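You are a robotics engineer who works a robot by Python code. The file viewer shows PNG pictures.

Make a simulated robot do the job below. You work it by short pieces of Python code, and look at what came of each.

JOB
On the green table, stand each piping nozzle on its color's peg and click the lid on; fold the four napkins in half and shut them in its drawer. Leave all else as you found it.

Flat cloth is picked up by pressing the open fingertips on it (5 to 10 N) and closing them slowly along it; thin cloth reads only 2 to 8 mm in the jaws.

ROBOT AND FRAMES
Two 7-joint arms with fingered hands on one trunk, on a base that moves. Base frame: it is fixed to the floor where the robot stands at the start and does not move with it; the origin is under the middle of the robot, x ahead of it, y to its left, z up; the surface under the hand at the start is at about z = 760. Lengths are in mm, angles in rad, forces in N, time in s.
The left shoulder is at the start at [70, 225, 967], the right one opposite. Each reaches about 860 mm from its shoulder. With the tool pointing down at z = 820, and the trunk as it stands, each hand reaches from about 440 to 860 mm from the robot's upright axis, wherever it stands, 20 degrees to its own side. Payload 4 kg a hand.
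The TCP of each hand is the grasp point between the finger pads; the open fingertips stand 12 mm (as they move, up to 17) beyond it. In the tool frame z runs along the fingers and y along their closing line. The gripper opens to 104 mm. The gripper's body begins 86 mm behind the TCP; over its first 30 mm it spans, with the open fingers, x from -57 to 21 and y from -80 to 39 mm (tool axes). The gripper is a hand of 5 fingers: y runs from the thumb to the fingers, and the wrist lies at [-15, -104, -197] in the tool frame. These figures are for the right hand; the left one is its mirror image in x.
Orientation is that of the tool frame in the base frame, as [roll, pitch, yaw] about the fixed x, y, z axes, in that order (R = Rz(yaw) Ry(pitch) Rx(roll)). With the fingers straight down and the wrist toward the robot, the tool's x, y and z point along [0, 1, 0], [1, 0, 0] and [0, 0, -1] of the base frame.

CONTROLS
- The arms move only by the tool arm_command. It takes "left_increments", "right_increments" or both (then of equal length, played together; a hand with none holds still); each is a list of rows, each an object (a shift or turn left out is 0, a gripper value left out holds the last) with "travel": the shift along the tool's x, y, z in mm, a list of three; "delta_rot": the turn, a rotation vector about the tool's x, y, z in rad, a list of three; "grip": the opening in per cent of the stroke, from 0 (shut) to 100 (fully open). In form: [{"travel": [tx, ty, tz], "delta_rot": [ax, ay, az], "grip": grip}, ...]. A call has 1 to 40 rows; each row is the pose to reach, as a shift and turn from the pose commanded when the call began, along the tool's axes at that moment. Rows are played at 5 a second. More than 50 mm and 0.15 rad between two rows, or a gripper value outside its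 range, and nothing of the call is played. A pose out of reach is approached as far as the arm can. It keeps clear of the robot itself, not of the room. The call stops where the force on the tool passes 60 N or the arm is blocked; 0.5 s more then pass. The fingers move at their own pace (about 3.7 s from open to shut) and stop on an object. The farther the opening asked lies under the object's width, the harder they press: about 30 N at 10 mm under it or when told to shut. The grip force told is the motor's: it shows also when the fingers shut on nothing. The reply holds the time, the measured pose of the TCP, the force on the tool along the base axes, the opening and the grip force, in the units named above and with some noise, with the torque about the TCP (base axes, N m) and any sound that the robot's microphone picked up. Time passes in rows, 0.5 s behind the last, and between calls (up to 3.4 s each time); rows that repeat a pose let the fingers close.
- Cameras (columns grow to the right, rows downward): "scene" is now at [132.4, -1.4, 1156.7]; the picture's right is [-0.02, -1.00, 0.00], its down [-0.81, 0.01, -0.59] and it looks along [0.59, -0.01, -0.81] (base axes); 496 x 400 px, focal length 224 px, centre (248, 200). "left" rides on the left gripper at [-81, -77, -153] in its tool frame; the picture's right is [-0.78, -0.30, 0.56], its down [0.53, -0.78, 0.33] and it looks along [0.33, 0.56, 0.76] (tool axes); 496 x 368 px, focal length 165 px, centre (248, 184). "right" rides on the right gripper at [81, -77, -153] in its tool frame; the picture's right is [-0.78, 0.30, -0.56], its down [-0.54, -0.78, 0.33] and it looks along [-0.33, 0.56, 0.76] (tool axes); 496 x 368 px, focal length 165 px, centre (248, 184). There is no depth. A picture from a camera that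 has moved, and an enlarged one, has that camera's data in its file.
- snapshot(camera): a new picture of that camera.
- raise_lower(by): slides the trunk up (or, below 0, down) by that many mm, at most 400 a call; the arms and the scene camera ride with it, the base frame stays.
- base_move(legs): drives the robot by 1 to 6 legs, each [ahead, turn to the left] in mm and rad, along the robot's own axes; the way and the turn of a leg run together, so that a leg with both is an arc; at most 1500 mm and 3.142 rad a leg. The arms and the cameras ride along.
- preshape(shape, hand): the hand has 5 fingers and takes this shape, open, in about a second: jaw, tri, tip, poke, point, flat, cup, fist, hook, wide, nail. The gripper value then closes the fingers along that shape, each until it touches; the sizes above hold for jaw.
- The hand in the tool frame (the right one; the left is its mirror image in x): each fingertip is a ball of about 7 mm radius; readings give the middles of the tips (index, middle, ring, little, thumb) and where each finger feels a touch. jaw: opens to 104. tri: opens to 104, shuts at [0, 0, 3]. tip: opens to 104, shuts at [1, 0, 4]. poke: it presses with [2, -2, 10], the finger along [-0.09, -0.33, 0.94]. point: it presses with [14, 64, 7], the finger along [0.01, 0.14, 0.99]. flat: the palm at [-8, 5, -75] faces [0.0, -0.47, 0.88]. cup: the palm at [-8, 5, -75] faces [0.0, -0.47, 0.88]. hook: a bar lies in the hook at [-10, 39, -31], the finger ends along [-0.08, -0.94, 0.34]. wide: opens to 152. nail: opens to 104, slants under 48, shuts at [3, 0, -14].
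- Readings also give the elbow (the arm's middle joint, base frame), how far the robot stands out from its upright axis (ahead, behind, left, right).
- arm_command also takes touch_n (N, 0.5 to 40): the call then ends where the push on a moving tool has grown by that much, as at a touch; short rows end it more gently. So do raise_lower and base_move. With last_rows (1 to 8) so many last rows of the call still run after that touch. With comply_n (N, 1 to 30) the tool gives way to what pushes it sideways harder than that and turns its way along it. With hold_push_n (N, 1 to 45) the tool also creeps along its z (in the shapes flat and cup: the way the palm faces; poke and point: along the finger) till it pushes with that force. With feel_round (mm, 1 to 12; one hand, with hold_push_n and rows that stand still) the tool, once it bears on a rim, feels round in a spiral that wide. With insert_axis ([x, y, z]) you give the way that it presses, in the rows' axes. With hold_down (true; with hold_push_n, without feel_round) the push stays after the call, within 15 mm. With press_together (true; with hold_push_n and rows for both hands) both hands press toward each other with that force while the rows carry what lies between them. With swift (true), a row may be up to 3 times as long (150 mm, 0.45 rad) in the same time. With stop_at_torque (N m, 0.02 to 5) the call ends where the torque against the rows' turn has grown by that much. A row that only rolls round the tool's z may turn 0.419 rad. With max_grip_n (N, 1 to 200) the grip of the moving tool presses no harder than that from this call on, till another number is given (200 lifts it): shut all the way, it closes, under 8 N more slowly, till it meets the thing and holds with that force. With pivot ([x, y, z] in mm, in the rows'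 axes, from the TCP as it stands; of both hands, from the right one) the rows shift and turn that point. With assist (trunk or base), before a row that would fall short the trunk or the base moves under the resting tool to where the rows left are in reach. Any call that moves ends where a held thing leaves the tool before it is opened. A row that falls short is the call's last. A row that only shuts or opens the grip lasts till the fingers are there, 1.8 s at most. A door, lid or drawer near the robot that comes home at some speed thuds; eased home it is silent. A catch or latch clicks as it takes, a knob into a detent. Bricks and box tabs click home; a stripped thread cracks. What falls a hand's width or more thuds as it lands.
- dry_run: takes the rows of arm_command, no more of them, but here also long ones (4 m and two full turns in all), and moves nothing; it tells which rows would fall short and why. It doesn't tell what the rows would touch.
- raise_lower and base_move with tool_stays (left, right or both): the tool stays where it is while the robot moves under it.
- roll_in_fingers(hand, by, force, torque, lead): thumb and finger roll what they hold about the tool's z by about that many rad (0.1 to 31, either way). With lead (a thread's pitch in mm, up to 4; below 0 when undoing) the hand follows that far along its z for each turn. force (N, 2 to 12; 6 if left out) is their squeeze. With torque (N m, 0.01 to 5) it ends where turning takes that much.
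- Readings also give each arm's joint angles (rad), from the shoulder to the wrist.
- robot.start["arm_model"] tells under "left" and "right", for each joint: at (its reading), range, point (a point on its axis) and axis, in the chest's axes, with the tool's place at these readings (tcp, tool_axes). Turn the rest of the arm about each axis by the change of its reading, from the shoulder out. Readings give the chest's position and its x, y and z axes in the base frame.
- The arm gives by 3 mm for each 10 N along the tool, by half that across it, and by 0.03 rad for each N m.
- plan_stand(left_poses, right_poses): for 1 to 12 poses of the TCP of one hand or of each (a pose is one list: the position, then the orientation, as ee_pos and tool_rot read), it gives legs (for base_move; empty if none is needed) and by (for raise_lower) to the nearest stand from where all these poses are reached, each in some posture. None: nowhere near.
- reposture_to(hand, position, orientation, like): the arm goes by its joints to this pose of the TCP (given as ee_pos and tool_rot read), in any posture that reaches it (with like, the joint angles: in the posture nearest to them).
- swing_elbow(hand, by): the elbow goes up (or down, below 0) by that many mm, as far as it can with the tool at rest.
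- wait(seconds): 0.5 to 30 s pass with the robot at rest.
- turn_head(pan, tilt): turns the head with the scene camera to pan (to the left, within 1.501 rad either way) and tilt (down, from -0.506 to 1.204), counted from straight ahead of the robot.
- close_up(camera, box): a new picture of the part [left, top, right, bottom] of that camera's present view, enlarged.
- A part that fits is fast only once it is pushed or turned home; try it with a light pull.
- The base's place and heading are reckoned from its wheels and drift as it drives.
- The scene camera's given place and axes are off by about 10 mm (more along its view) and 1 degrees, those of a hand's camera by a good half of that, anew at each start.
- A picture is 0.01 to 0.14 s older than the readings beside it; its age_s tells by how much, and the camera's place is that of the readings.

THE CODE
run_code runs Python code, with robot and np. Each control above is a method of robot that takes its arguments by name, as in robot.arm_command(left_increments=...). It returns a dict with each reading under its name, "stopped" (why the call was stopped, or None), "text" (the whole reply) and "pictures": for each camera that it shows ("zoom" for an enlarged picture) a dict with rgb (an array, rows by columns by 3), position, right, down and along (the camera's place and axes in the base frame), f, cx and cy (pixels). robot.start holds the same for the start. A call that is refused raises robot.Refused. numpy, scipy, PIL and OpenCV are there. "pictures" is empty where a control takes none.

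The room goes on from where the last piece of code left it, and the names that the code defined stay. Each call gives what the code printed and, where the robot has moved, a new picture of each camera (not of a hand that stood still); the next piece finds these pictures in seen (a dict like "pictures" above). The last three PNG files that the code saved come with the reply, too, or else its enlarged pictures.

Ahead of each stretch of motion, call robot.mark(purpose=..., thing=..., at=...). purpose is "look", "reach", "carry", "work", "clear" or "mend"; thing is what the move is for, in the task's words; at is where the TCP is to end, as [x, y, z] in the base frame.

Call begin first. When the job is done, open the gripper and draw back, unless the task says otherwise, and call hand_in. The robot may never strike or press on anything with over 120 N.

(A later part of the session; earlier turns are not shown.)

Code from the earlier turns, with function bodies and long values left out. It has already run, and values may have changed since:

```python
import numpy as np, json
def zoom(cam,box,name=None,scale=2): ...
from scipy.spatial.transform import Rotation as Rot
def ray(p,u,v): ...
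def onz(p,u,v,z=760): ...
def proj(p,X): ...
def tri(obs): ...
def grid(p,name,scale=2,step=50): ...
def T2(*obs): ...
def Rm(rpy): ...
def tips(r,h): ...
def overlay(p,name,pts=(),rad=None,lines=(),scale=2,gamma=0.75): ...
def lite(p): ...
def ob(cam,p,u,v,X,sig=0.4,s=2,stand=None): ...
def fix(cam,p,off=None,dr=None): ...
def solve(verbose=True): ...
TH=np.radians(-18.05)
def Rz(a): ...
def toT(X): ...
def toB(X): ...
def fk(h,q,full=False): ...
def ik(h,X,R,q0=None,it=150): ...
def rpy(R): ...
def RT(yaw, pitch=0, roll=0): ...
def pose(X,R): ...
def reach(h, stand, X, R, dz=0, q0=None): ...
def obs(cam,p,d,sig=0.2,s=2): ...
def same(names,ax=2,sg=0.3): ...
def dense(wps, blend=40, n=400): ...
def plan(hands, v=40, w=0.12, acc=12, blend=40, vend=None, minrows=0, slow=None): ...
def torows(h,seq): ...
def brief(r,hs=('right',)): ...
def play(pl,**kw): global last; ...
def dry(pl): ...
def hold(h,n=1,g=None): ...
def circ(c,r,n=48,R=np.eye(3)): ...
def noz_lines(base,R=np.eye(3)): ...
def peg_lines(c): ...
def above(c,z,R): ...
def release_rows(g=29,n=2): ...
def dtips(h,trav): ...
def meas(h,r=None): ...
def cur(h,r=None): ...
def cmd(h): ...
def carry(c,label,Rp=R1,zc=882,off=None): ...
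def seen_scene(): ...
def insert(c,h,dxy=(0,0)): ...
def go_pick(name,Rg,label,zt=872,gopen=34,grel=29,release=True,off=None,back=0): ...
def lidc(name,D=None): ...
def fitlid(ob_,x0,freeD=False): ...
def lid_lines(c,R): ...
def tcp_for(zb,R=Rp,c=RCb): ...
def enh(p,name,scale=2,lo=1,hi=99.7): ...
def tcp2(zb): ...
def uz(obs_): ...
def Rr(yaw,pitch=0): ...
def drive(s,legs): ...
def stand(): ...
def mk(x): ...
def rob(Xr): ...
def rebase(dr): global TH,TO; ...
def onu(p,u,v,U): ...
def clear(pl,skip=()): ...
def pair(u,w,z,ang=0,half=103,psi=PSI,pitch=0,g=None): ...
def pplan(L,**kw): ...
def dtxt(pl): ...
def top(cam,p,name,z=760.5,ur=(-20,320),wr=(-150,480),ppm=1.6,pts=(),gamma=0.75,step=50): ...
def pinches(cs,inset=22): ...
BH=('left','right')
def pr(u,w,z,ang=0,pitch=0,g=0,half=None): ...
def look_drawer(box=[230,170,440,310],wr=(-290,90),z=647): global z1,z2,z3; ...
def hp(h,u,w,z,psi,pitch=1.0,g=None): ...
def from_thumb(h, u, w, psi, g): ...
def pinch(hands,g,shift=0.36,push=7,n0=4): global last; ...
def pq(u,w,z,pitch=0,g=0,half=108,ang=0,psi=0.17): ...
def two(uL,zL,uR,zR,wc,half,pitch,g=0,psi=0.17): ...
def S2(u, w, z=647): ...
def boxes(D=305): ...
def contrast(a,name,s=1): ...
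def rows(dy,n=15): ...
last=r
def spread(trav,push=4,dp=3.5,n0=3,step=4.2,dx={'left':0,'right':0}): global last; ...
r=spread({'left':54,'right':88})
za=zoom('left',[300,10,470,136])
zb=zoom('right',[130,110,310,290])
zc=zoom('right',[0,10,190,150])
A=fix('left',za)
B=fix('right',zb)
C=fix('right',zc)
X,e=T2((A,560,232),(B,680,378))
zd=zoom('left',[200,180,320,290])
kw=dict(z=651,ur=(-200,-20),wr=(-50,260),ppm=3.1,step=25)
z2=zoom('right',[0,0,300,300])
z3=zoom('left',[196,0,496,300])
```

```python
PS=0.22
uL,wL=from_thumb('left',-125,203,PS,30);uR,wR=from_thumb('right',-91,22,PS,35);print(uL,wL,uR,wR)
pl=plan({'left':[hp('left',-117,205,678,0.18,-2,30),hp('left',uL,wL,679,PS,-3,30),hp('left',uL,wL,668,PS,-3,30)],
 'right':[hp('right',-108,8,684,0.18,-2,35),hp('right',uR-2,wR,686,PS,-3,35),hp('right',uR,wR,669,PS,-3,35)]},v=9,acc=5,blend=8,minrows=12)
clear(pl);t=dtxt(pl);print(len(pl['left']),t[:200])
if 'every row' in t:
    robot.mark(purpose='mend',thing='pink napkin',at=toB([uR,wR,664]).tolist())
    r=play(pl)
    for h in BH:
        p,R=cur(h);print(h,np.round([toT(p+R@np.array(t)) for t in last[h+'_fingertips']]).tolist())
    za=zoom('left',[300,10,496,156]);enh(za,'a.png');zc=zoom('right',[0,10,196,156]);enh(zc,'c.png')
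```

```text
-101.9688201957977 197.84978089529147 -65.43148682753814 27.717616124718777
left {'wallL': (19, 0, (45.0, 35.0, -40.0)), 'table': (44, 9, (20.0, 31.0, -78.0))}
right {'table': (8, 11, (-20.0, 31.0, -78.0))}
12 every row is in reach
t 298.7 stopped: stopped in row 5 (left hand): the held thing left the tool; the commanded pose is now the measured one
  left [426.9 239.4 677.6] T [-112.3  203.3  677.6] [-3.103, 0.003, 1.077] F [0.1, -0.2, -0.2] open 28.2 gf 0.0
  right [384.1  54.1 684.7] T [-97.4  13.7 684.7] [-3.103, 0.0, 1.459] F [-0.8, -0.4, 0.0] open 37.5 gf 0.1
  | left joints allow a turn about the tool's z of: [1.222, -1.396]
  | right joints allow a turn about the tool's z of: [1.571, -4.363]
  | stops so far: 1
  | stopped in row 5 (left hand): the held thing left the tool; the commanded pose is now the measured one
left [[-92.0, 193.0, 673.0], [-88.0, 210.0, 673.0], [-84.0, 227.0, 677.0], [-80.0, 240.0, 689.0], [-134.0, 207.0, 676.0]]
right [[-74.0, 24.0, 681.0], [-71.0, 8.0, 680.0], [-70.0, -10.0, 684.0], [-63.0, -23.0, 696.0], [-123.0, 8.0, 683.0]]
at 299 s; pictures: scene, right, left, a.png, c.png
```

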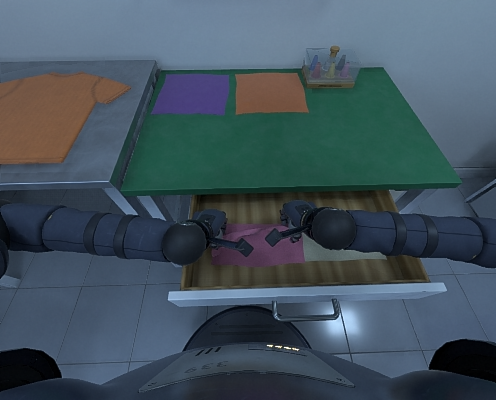

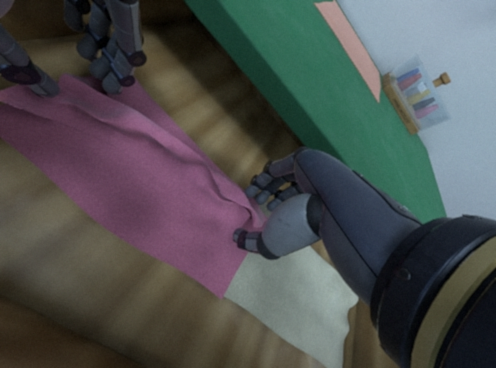

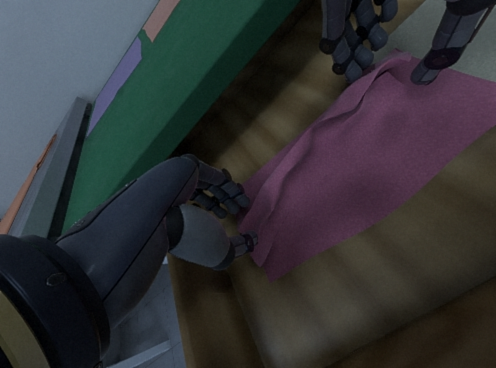

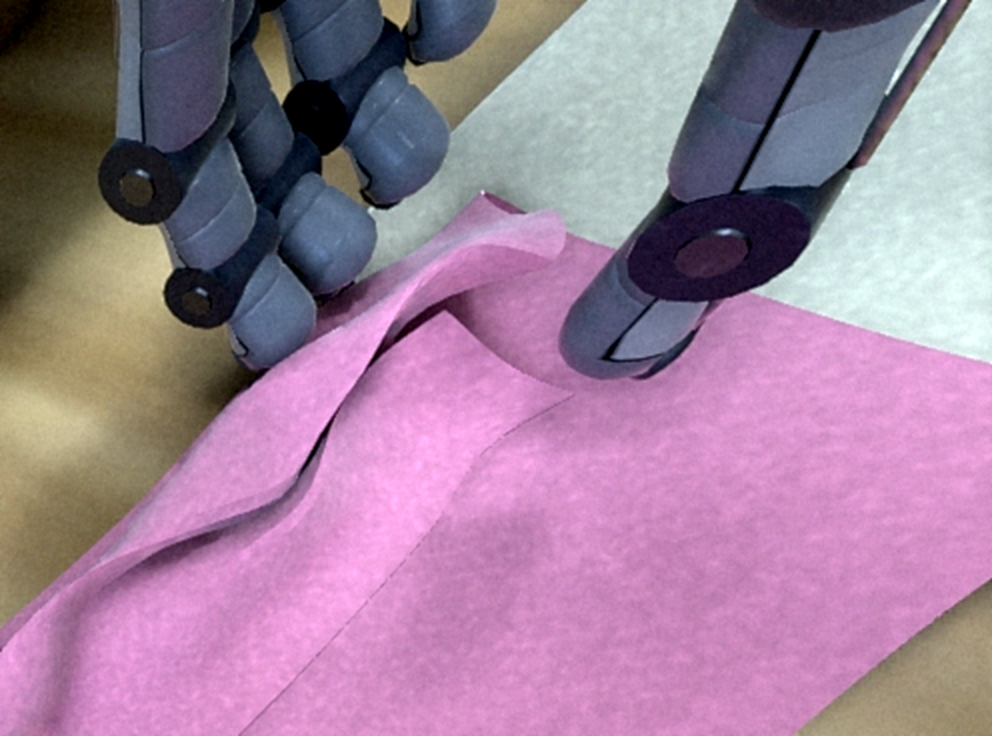

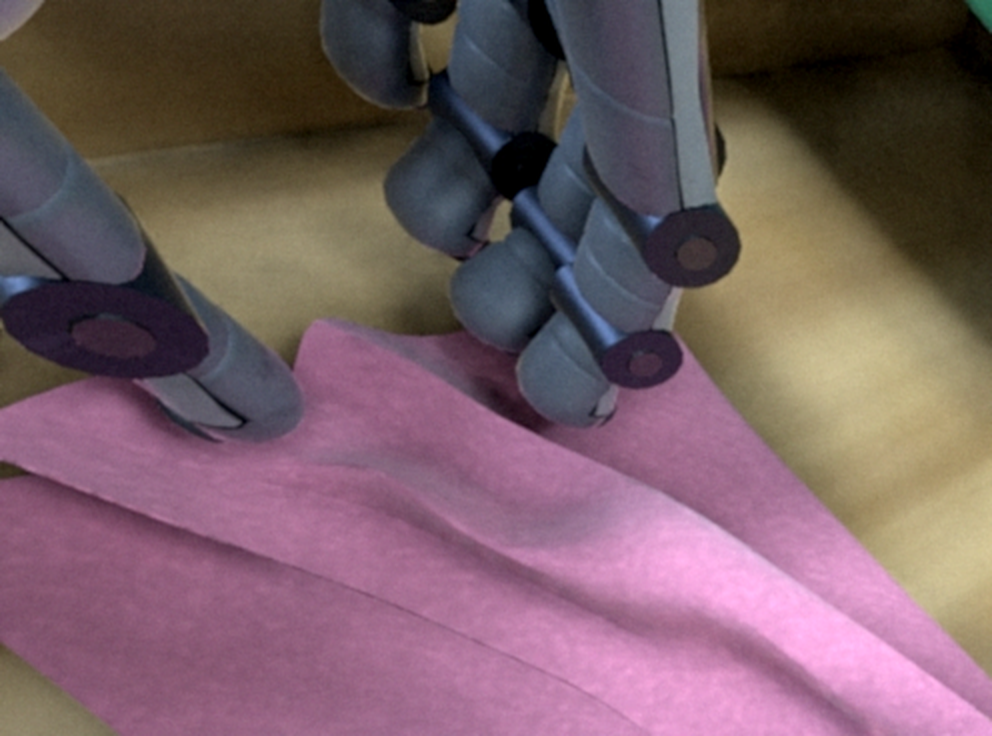

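```python
uL,wL=from_thumb('left',-125,204,PS,28);uR,wR=from_thumb('right',-93,24,PS,36);print(uL,wL,uR,wR)
pl=plan({'left':[hp('left',uL,wL,679,PS,-3,None),hp('left',uL,wL,667,PS,-3,None)],
 'right':[hp('right',uR-2,wR,685,PS,-3,None),hp('right',uR,wR,668,PS,-3,None)]},v=10,acc=5,blend=8)
clear(pl)
robot.mark(purpose='mend',thing='pink napkin',at=toB([uR,wR,664]).tolist())
r=play(pl)
r=spread({'left':32,'right':66},push=7.5,dp=1,n0=6,step=3.6,dx={'left':-4,'right':-8})
for h in BH:
    p,R=cur(h);print(h,np.round([toT(p+R@np.array(t)) for t in last[h+'_fingertips']]).tolist())
kw=dict(z=651,ur=(-200,-20),wr=(-50,260),ppm=3.1,step=25)
z2=zoom('right',[0,0,330,330]);z3=zoom('left',[166,0,496,330])
_=top('right',z2,'a.png',**kw);enh(z2,'b.png');enh(z3,'c.png')
```

```text
-102.98375354310154 199.0767397032956 -66.92402015388622 29.83109552872083
left {'wallL': (23, 0, (43.0, 20.0, -15.0)), 'table': (45, 3, (45.0, 35.0, -40.0))}
right {'table': (9, 5, (-20.0, 31.0, -78.0))}
t 300.4 stopped: None
  left [434.4 232.7 666.4] T [-103.1  199.2  666.4] [-3.089, 0.0, 1.047] F [0.2, -0.4, -0.5] open 30.3 gf 0.1
  right [418.2  60.9 667.6] T [-66.9  30.4 667.6] [-3.093, -0.002, 1.482] F [0.6, -0.7, 1.4] open 36.6 gf 0.1
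  | left joints allow a turn about the tool's z of: [1.222, -1.571]
  | right joints allow a turn about the tool's z of: [0.873, -4.189]
  | stops so far: 1
left {'table': (45, 0, (20.0, 31.0, -78.0)), 'wallL': (28, 13, (43.0, 20.0, -15.0))}
right {'table': (9, 0, (-20.0, 31.0, -78.0))}
t 306.4 stopped: None
  left [419.4 236.5 663.7] T [-118.5  198.3  663.7] [-3.108, -0.002, 1.047] F [-0.3, 0.2, 10.0] open 30.9 gf 0.0
  right [383.7  56.7 663. ] T [-98.6  16.1 663. ] [-3.119, 0.005, 1.489] F [2.3, 0.2, 5.1] open 67.2 gf 0.0
  | left_mean force: [0.55, 0.21, 7.41]
  | right_mean force: [2.48, 0.76, 5.62]
  | right_touch: [[10.2, 43.2, 11.6], [-7.3, 40.1, 11.6], -, -, -]
  | left joints allow a turn about the tool's z of: [1.222, -0.698]
  | right joints allow a turn about the tool's z of: [0.873, -4.363]
  | stops so far: 1
left [[-97.0, 187.0, 655.0], [-94.0, 204.0, 655.0], [-90.0, 221.0, 659.0], [-84.0, 235.0, 671.0], [-143.0, 205.0, 657.0]]
right [[-62.0, 29.0, 655.0], [-58.0, 11.0, 656.0], [-53.0, -4.0, 658.0], [-49.0, -17.0, 672.0], [-139.0, 6.0, 659.0]]
at 307 s; pictures: scene, right, left, a.png, b.png, c.png
```

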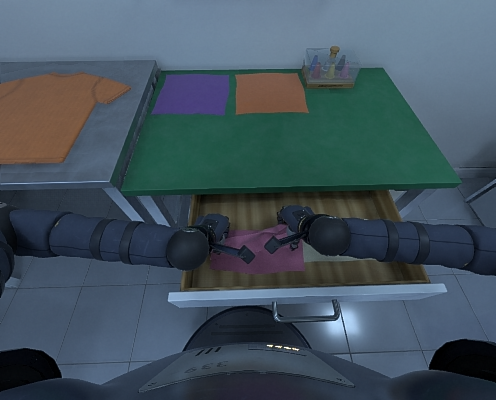

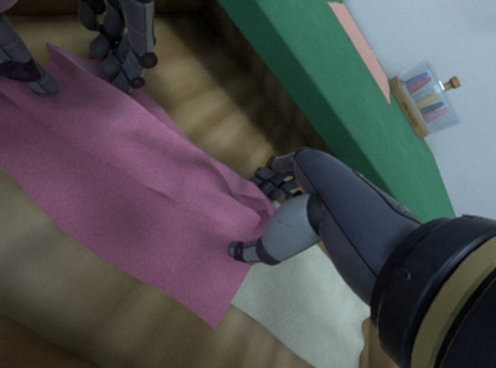

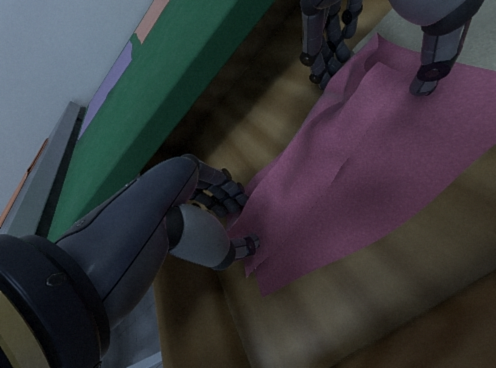

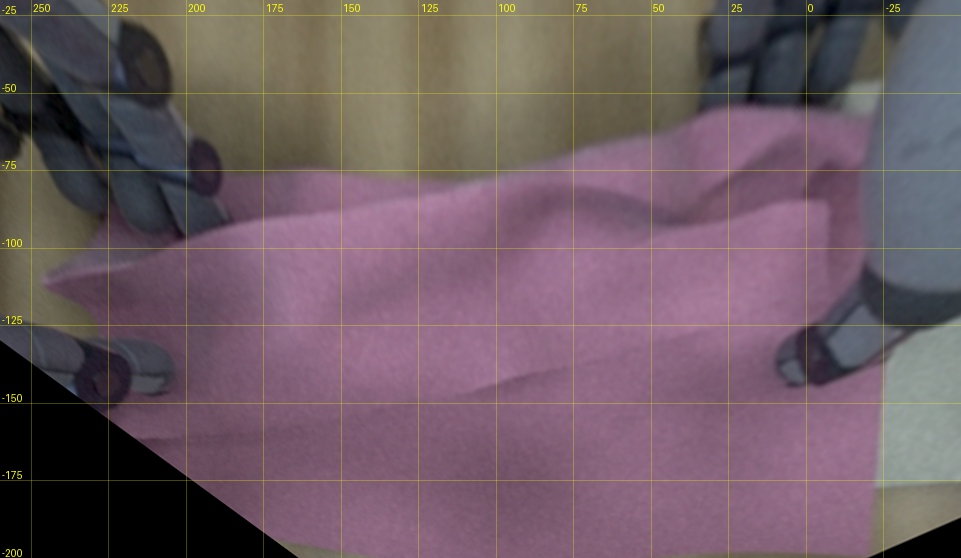

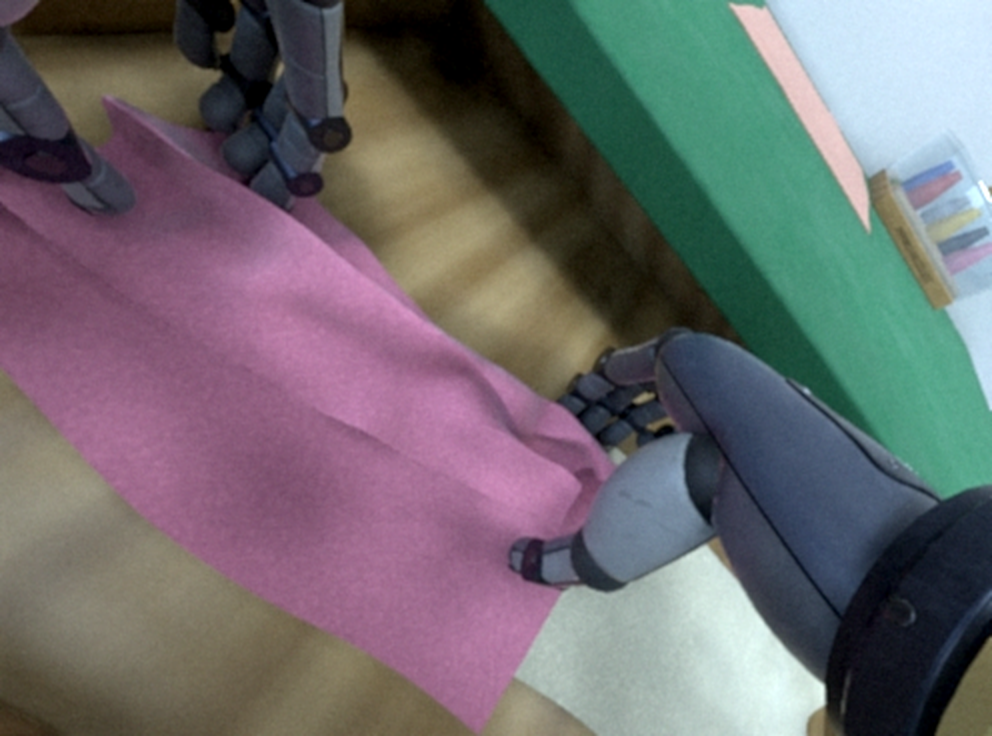

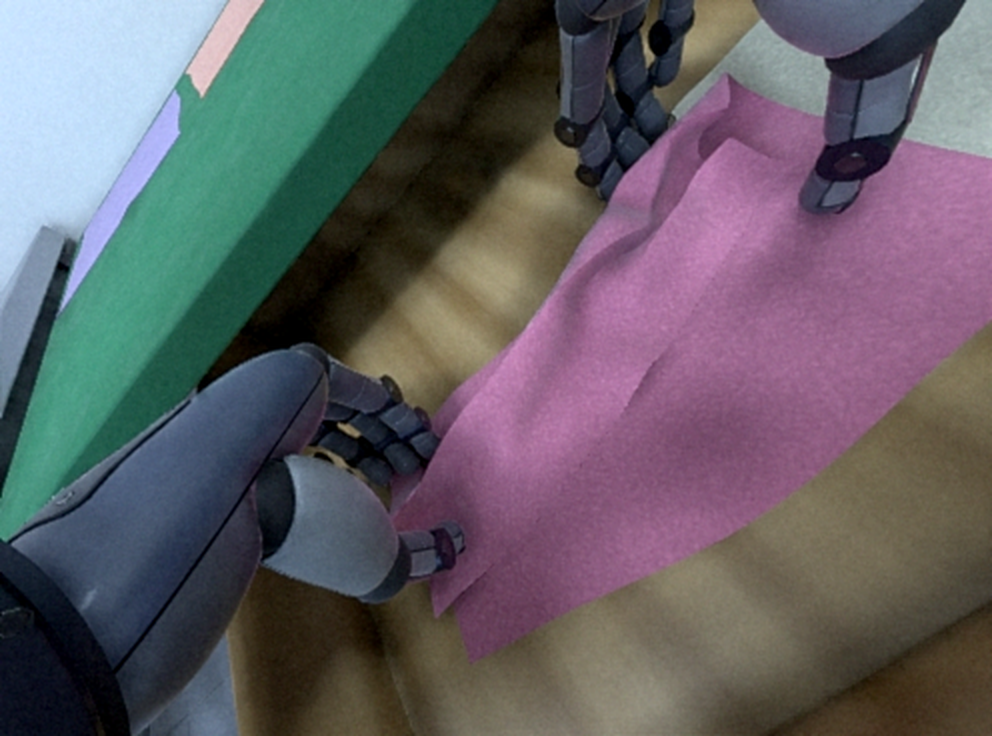

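```python
def pitch_of(R):
    z=Rz(-TH)@R[:,2];return np.degrees(np.arctan2(z[0],-z[2]))
def spread(trav,push=7,pitch=1.3,n0=4,step=3.6,dx={'left':0,'right':0}):
    n=int(np.ceil(max(trav.values())/step));out={}
    for h,s in trav.items():
        p0,R0=cur(h);g0=last[h+'_opening']/1.04
        d=-R0[:,1].copy();d[2]=0;d/=np.linalg.norm(d);ax=Rz(TH)@np.array([0,-1.,0])
        dp=np.radians(pitch-pitch_of(R0));RR=lambda f:Rot.from_rotvec(ax*dp*f).as_matrix()@R0
        seq=[(p0,RR(min(1,(i+1)/2)),None) for i in range(n0)]
        for i in range(n+1):
            k=min((i+1)*step,s)
            seq.append((p0+d*k/2-ax*dx[h]*k/s,RR(1),min(100,max(8,g0+k/1.04))))
        out[h]=seq;print(h,'g',g0,'->',seq[-1][2],'pitch',pitch_of(R0),'->',pitch_of(seq[-1][1]))
    clear(out)
    return play(out,hold_push_n=push)
def tips(hs=BH):
    for h in hs:
        p,R=meas(h);print(h,np.round([toT(p+R@np.array(t)) for t in last[h+'_fingertips']]).tolist())
def look_pink(wr=(-50,260),ur=(-235,-30),z=651):
    global z2,z3
    kw=dict(z=z,ur=ur,wr=wr,ppm=3.1,step=25)
    z2=zoom('right',[0,0,330,330]);z3=zoom('left',[166,0,496,368])
    _=top('left',z3,'a.png',**kw);enh(z2,'b.png');enh(z3,'c.png')
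robot.mark(purpose='mend',thing='pink napkin',at=toB([-136,200,663]).tolist())
r=spread({'left':36},push=7,pitch=1.3,dx={'left':-3})
tips();look_pink()
```

```text
left g 29.71153846153846 -> 64.32692307692307 pitch -2.26875445110521 -> 1.3
left {'wallL': (27, 9, (43.0, 20.0, -15.0)), 'panel': (40, 14, (-0.0, -45.0, -90.0))}
t 310.2 stopped: None
  left [402.5 242.8 662.4] T [-136.6  199.2  662.4] [3.129, -0.012, 1.046] F [1.1, -1.7, 7.2] open 69.3 gf 0.0
  | right_touch: [[10.5, 43.3, 11.8], [-7.1, 40.1, 12.2], -, -, -]
  | left joints allow a turn about the tool's z of: [1.396, -0.698]
  | stops so far: 1
left [[-99.0, 185.0, 659.0], [-94.0, 201.0, 660.0], [-91.0, 217.0, 663.0], [-87.0, 231.0, 675.0], [-179.0, 209.0, 659.0]]
right [[-62.0, 30.0, 658.0], [-58.0, 14.0, 657.0], [-53.0, -3.0, 661.0], [-49.0, -16.0, 675.0], [-139.0, 7.0, 661.0]]
at 310 s; pictures: scene, left, a.png, b.png, c.png
```

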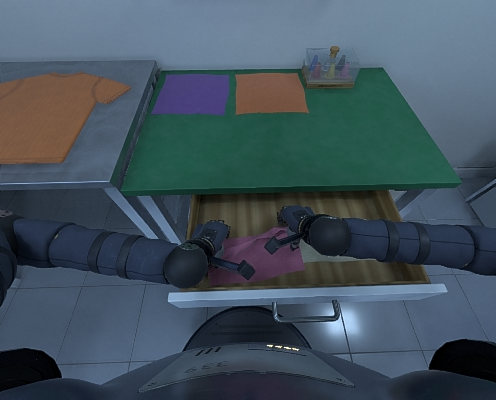

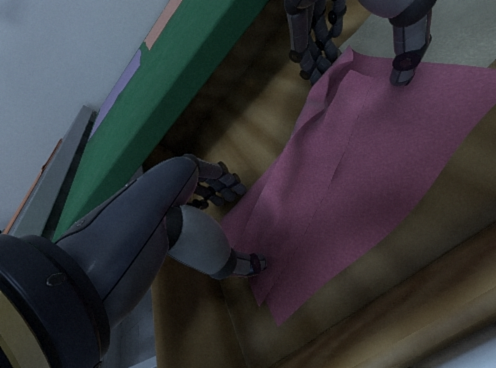

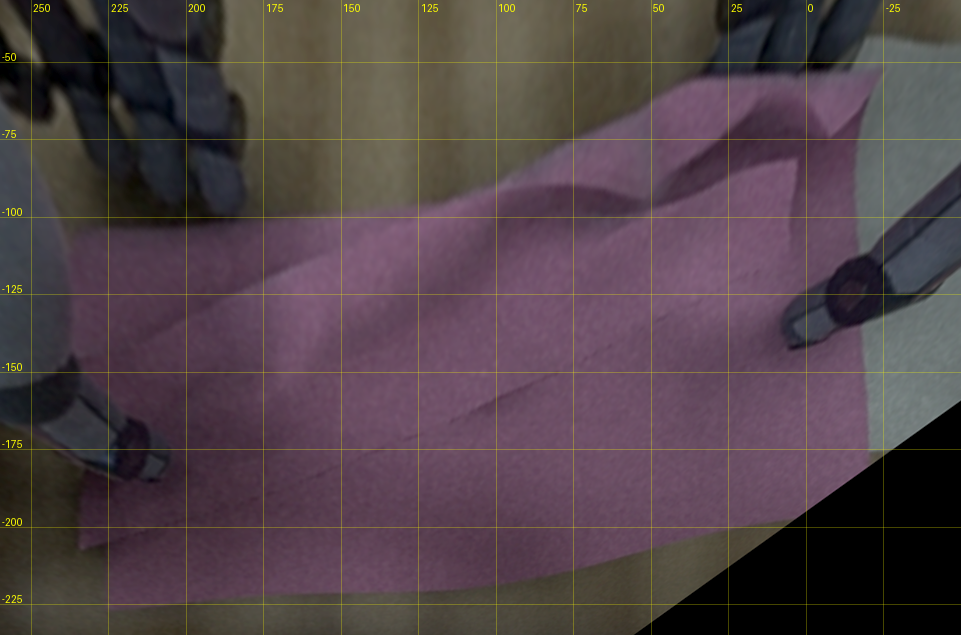

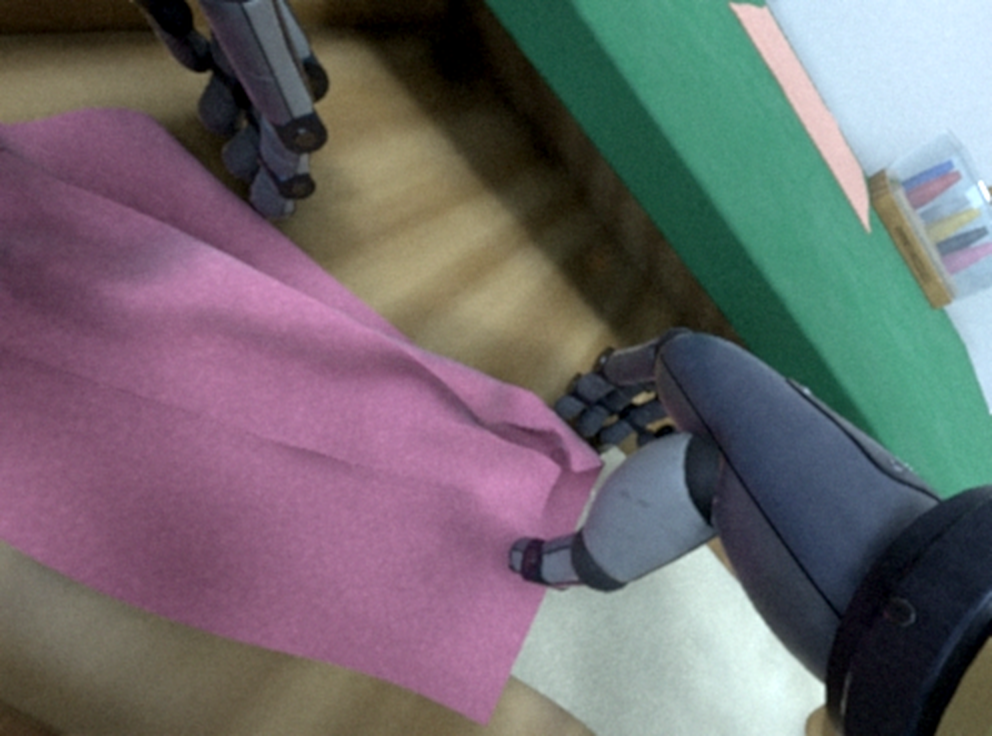

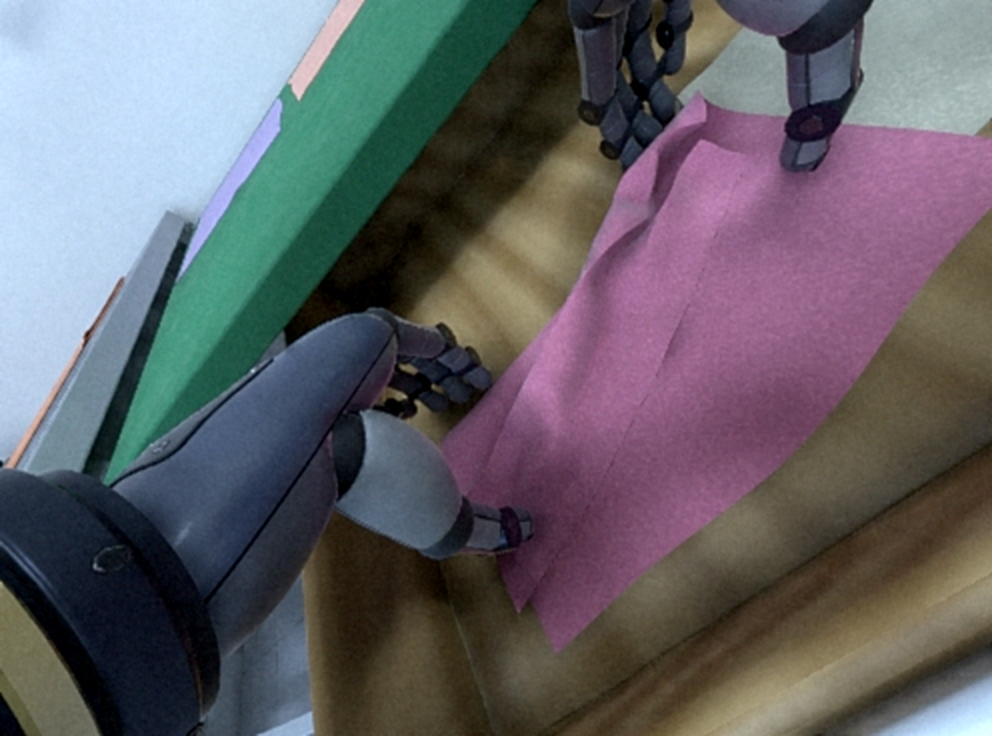

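```python
za=zoom('left',[330,30,450,150]);enh(za,'a.png')
zb=zoom('right',[170,170,290,290]);enh(zb,'b.png')
zs=zoom('scene',[195,200,325,295]);enh(zs,'c.png')
```

```text
at 310 s; pictures: a.png, b.png, c.png
```

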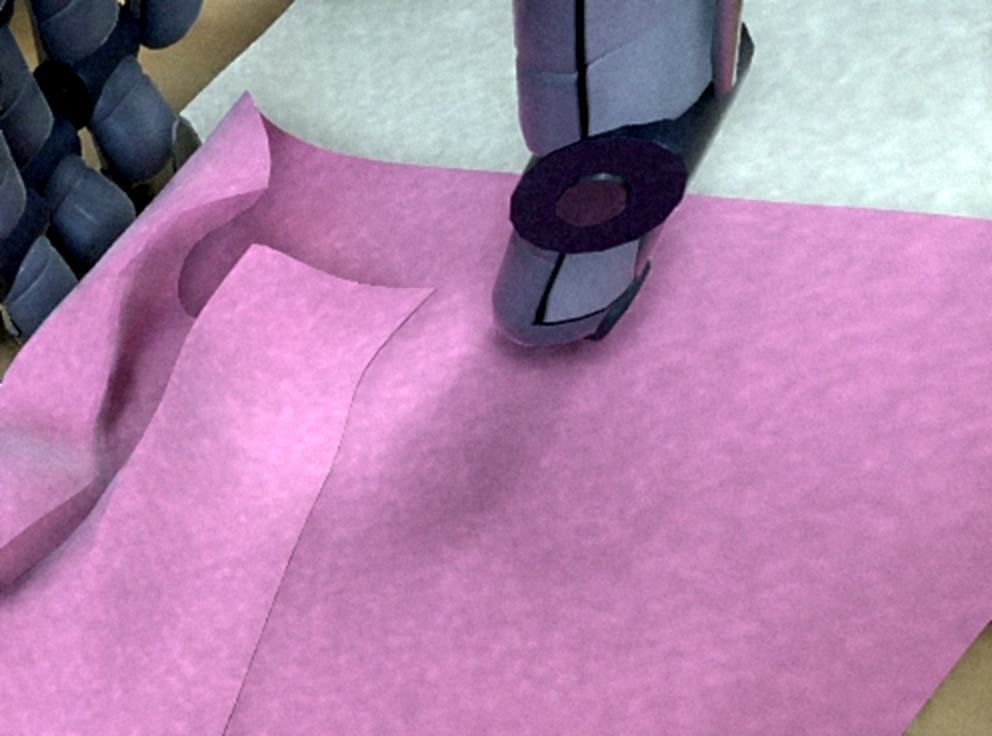

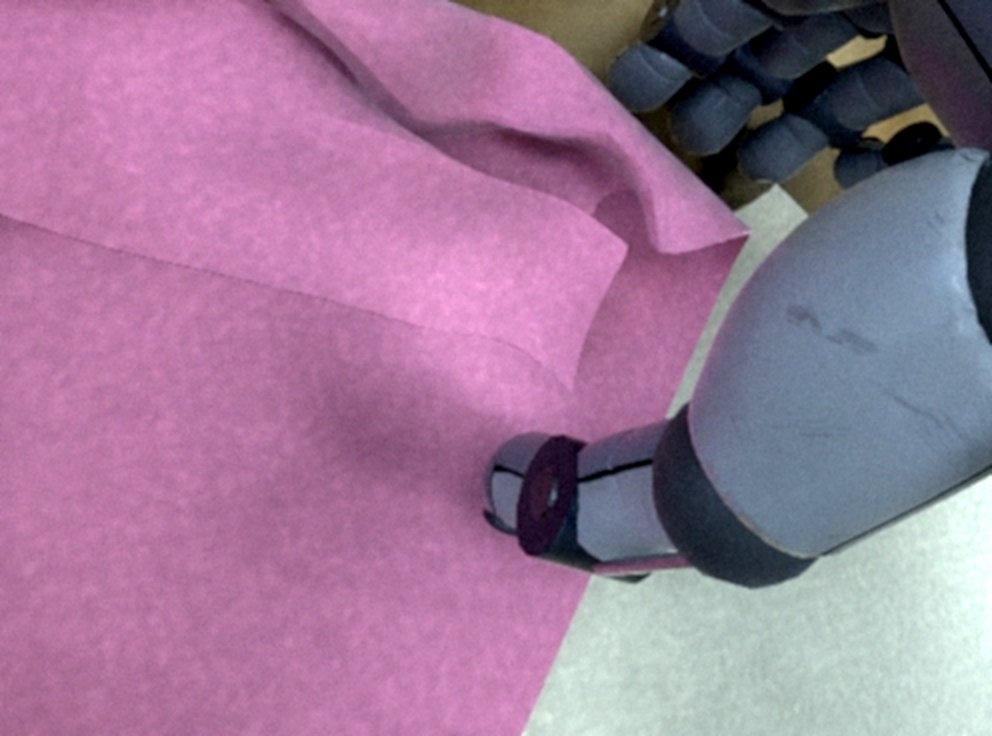

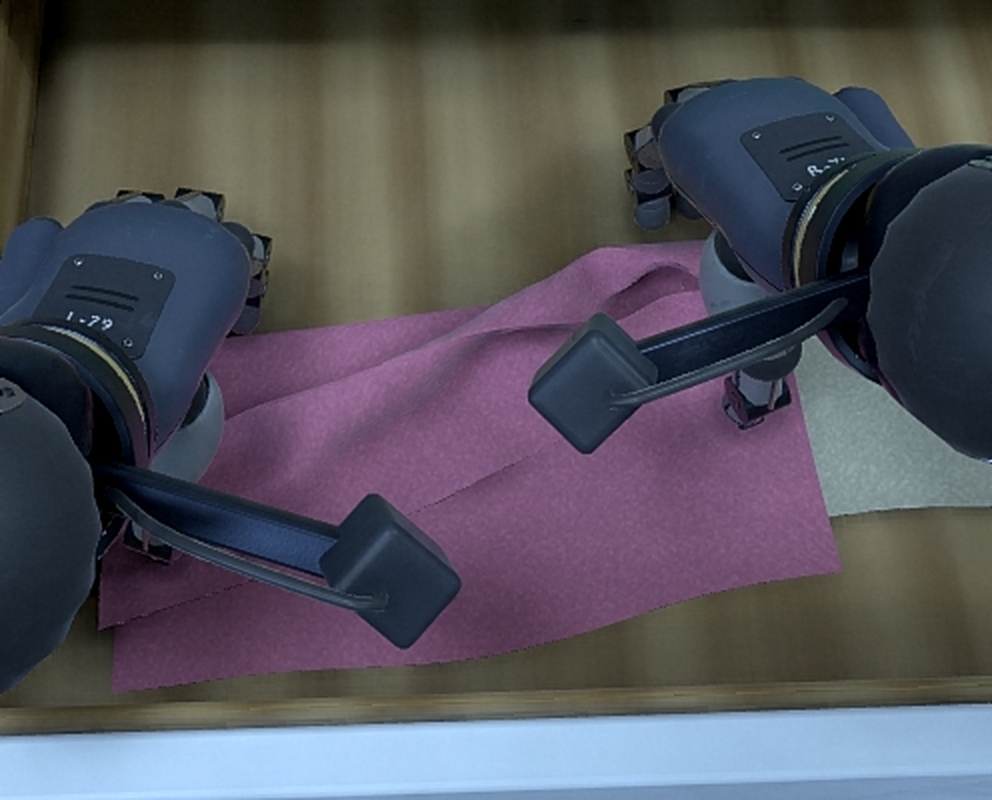

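```python
A=fix('left',za);B=fix('right',zb)
for n,a,b in (('corner',(437,288),(573,390)),('ridge1',(255,243),(627,245)),('ridge2 front',(268,188),(660,250)),('ridge2 rear',(247,92),(750,233)),('valley',(180,280),(615,195)),('hem kink',(358,385),(500,340))):
    X,e=T2((A,*a),(B,*b));print(n,toT(X),e)
_=top('scene',zs,'a.png',z=651,ur=(-235,-30),wr=(-50,260),ppm=3.1,step=25)
```

```text
corner [-118.1    3.9  652.2] [0.6, 0.6]
ridge1 [-97.9  16.6 668.2] [0.4, 0.4]
ridge2 front [-98.6  13.9 675.6] [0.4, 0.4]
ridge2 rear [-83.6   1.7 678.5] [0.7, 0.7]
valley [-89.7  23.1 665.5] [1.1, 1.1]
hem kink [-119.5   20.3  649.9] [0.7, 0.7]
at 310 s; pictures: a.png
```

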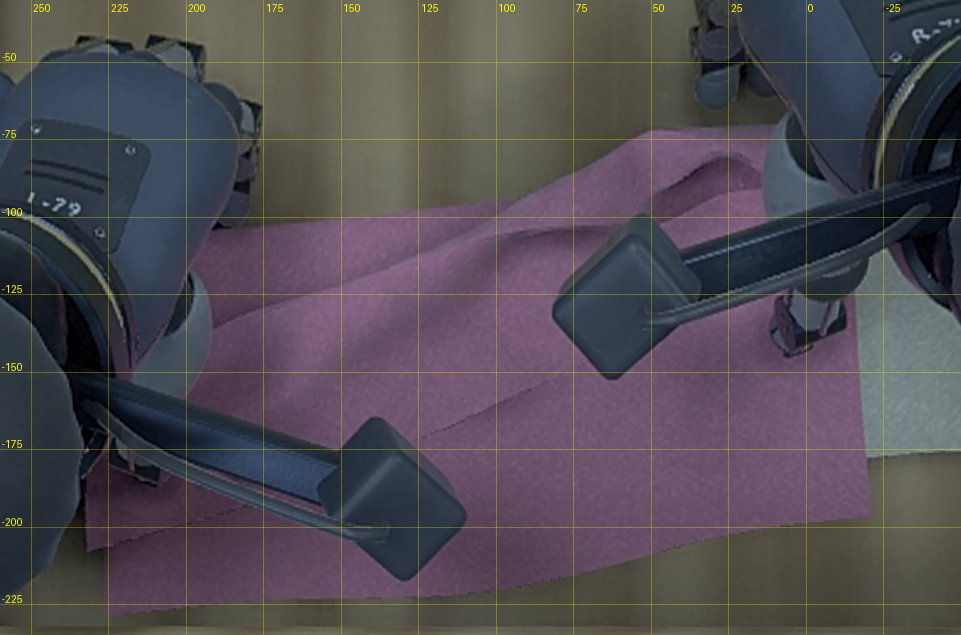

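```python
uL,wL=from_thumb('left',-130,205,PS,22);uR,wR=from_thumb('right',-99,20,PS,24);print(uL,wL,uR,wR)
pl=plan({'left':[hp('left',-134,199,680,PS,1,None),hp('left',uL,wL,684,PS,1,22),hp('left',uL,wL,668,PS,1,22)],
 'right':[hp('right',-94,16,696,PS,0,None),hp('right',uR,wR,699,PS,2,24),hp('right',uR,wR,670,PS,2,24)]},v=10,acc=6,blend=8,slow={1:3})
clear(pl);t=dtxt(pl);print(len(pl['left']),t[:200])
if 'every row' in t:
    robot.mark(purpose='mend',thing='pink napkin',at=toB([uR,wR,664]).tolist())
    r=play(pl);tips()
    za=zoom('left',[310,10,470,130]);enh(za,'a.png');zc=zoom('right',[20,10,180,130]);enh(zc,'c.png');zb=zoom('right',[170,150,310,290]);enh(zb,'b.png')
```

```text
-111.02855358501303 200.7576161273079 -79.0136202377092 24.469342680696204
left {'wallL': (26, 14, (45.0, 35.0, -40.0)), 'panel': (42, 0, (-0.0, -45.0, -90.0)), 'table': (55, 12, (45.0, 35.0, -40.0))}
right {'table': (21, 11, (-10.0, 43.0, -32.0))}
15 every row is in reach
t 313.5 stopped: None
  left [427.5 236.7 668.1] T [-110.9  200.9  668.1] [3.124, -0.005, 1.047] F [-0.4, -1.4, 0.1] open 21.6 gf 0.0
  right [405.2  59.3 669.2] T [-78.9  25.  669.2] [3.107, -0.002, 1.489] F [0.3, 1.3, 1.0] open 25.8 gf 0.1
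  | left joints allow a turn about the tool's z of: [1.222, -0.698]
  | right joints allow a turn about the tool's z of: [0.873, -1.047]
  | stops so far: 1
left [[-95.0, 191.0, 664.0], [-91.0, 208.0, 664.0], [-86.0, 223.0, 669.0], [-82.0, 237.0, 681.0], [-130.0, 205.0, 665.0]]
right [[-62.0, 35.0, 665.0], [-58.0, 18.0, 666.0], [-54.0, 3.0, 670.0], [-47.0, -11.0, 682.0], [-99.0, 20.0, 665.0]]
at 314 s; pictures: scene, right, left, a.png, c.png, b.png
```

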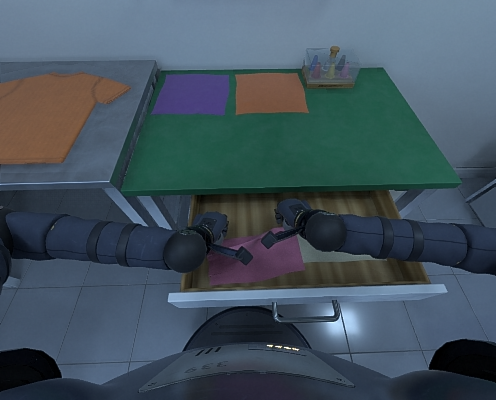

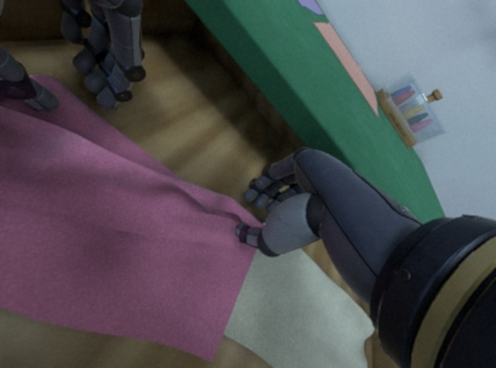

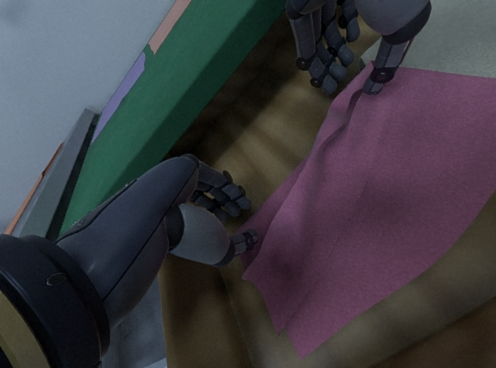

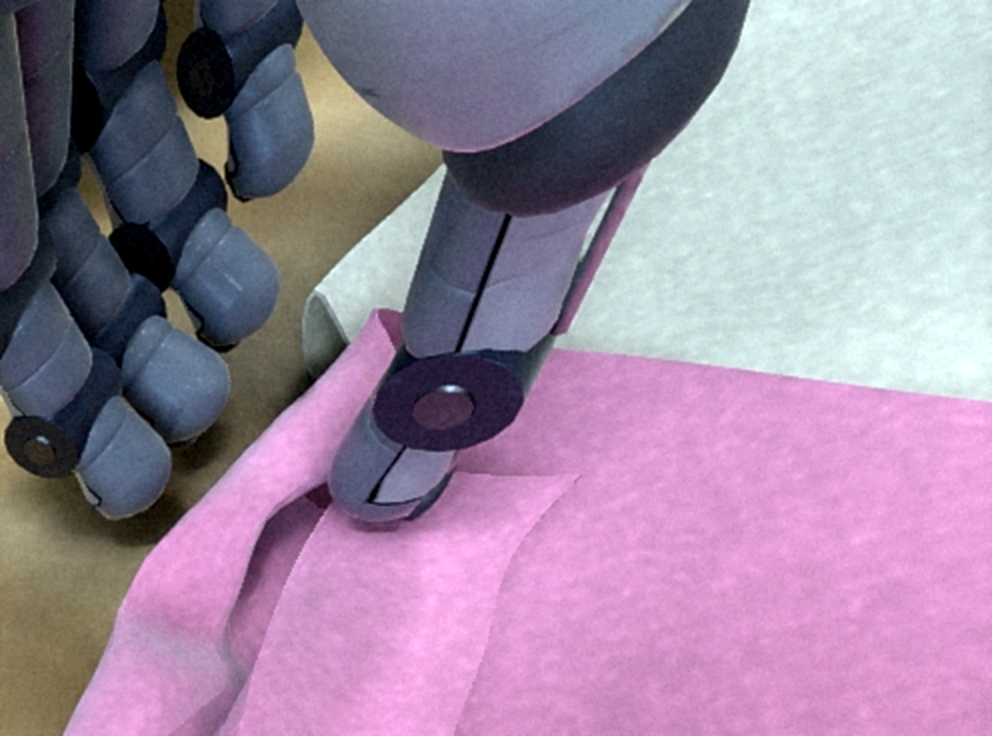

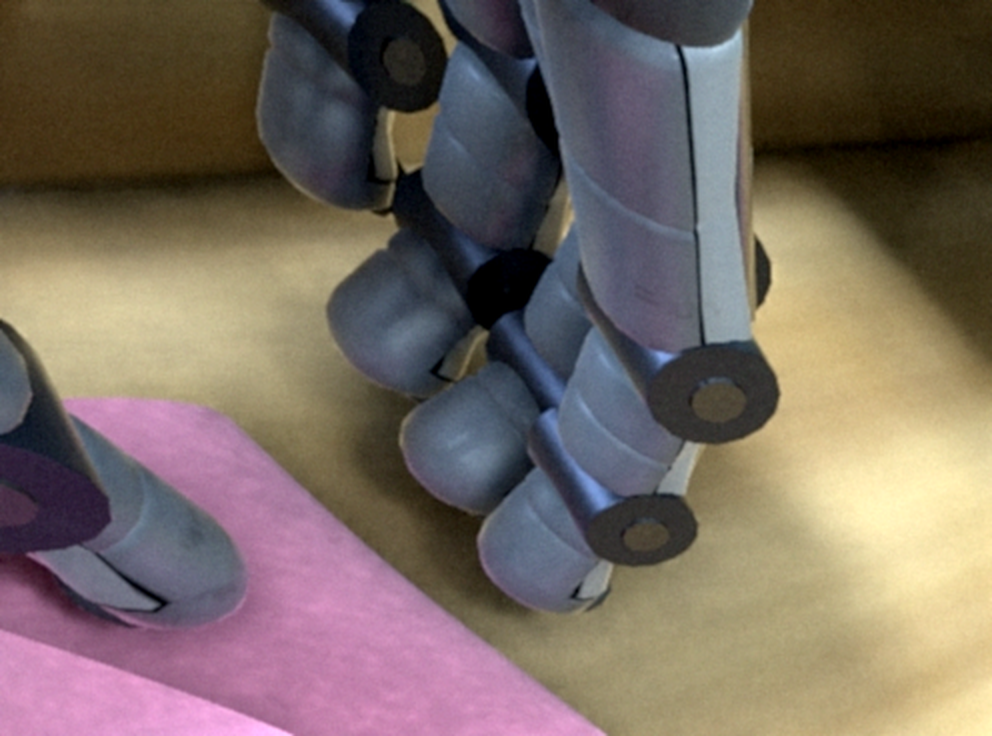

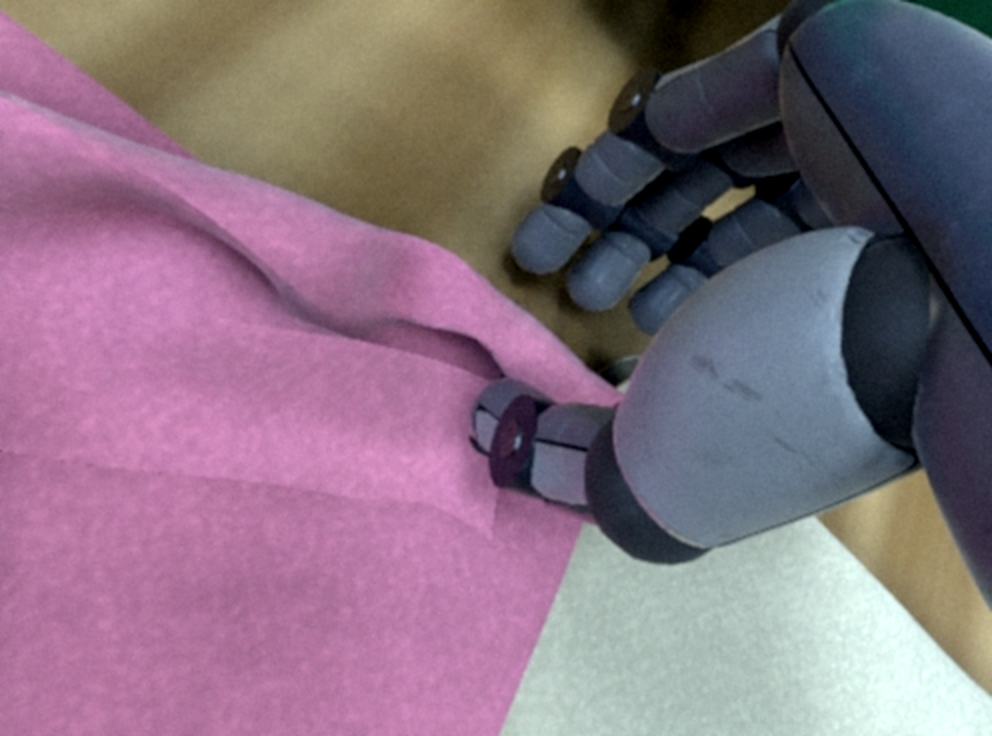

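```python
pl=plan({'right':[hp('right',-76,27,676,PS,6,None),hp('right',-46,33,675,PS,12,None)]},v=6,acc=4,blend=6)
clear(pl);t=dtxt(pl);print(len(pl['right']),t[:200])
if 'every row' in t:
    robot.mark(purpose='mend',thing='pink napkin',at=toB([-46,33,675]).tolist())
    r=play(pl);tips()
    za=zoom('left',[300,10,460,130]);enh(za,'a.png');zb=zoom('right',[170,170,310,310]);enh(zb,'b.png')
```

```text
right {'table': (3, 6, (-45.0, 35.0, -40.0))}
7 every row is in reach
t 315.2 stopped: None
  right [437.6  56.5 673.9] T [-47.1  32.1 673.9] [2.93, 0.0, 1.487] F [-3.3, 1.2, -1.1] open 25.8 gf 0.0
  | right_touch: [-, [-12.9, 50.1, -49.6], [-31.6, 45.7, -50.3], -, -]
  | right joints allow a turn about the tool's z of: [1.571, -1.222]
  | stops so far: 1
left [[-95.0, 191.0, 665.0], [-91.0, 208.0, 664.0], [-87.0, 223.0, 669.0], [-82.0, 237.0, 681.0], [-130.0, 205.0, 665.0]]
right [[-30.0, 42.0, 673.0], [-26.0, 25.0, 674.0], [-23.0, 9.0, 678.0], [-18.0, -5.0, 691.0], [-66.0, 28.0, 666.0]]
at 315 s; pictures: scene, right, a.png, b.png
```

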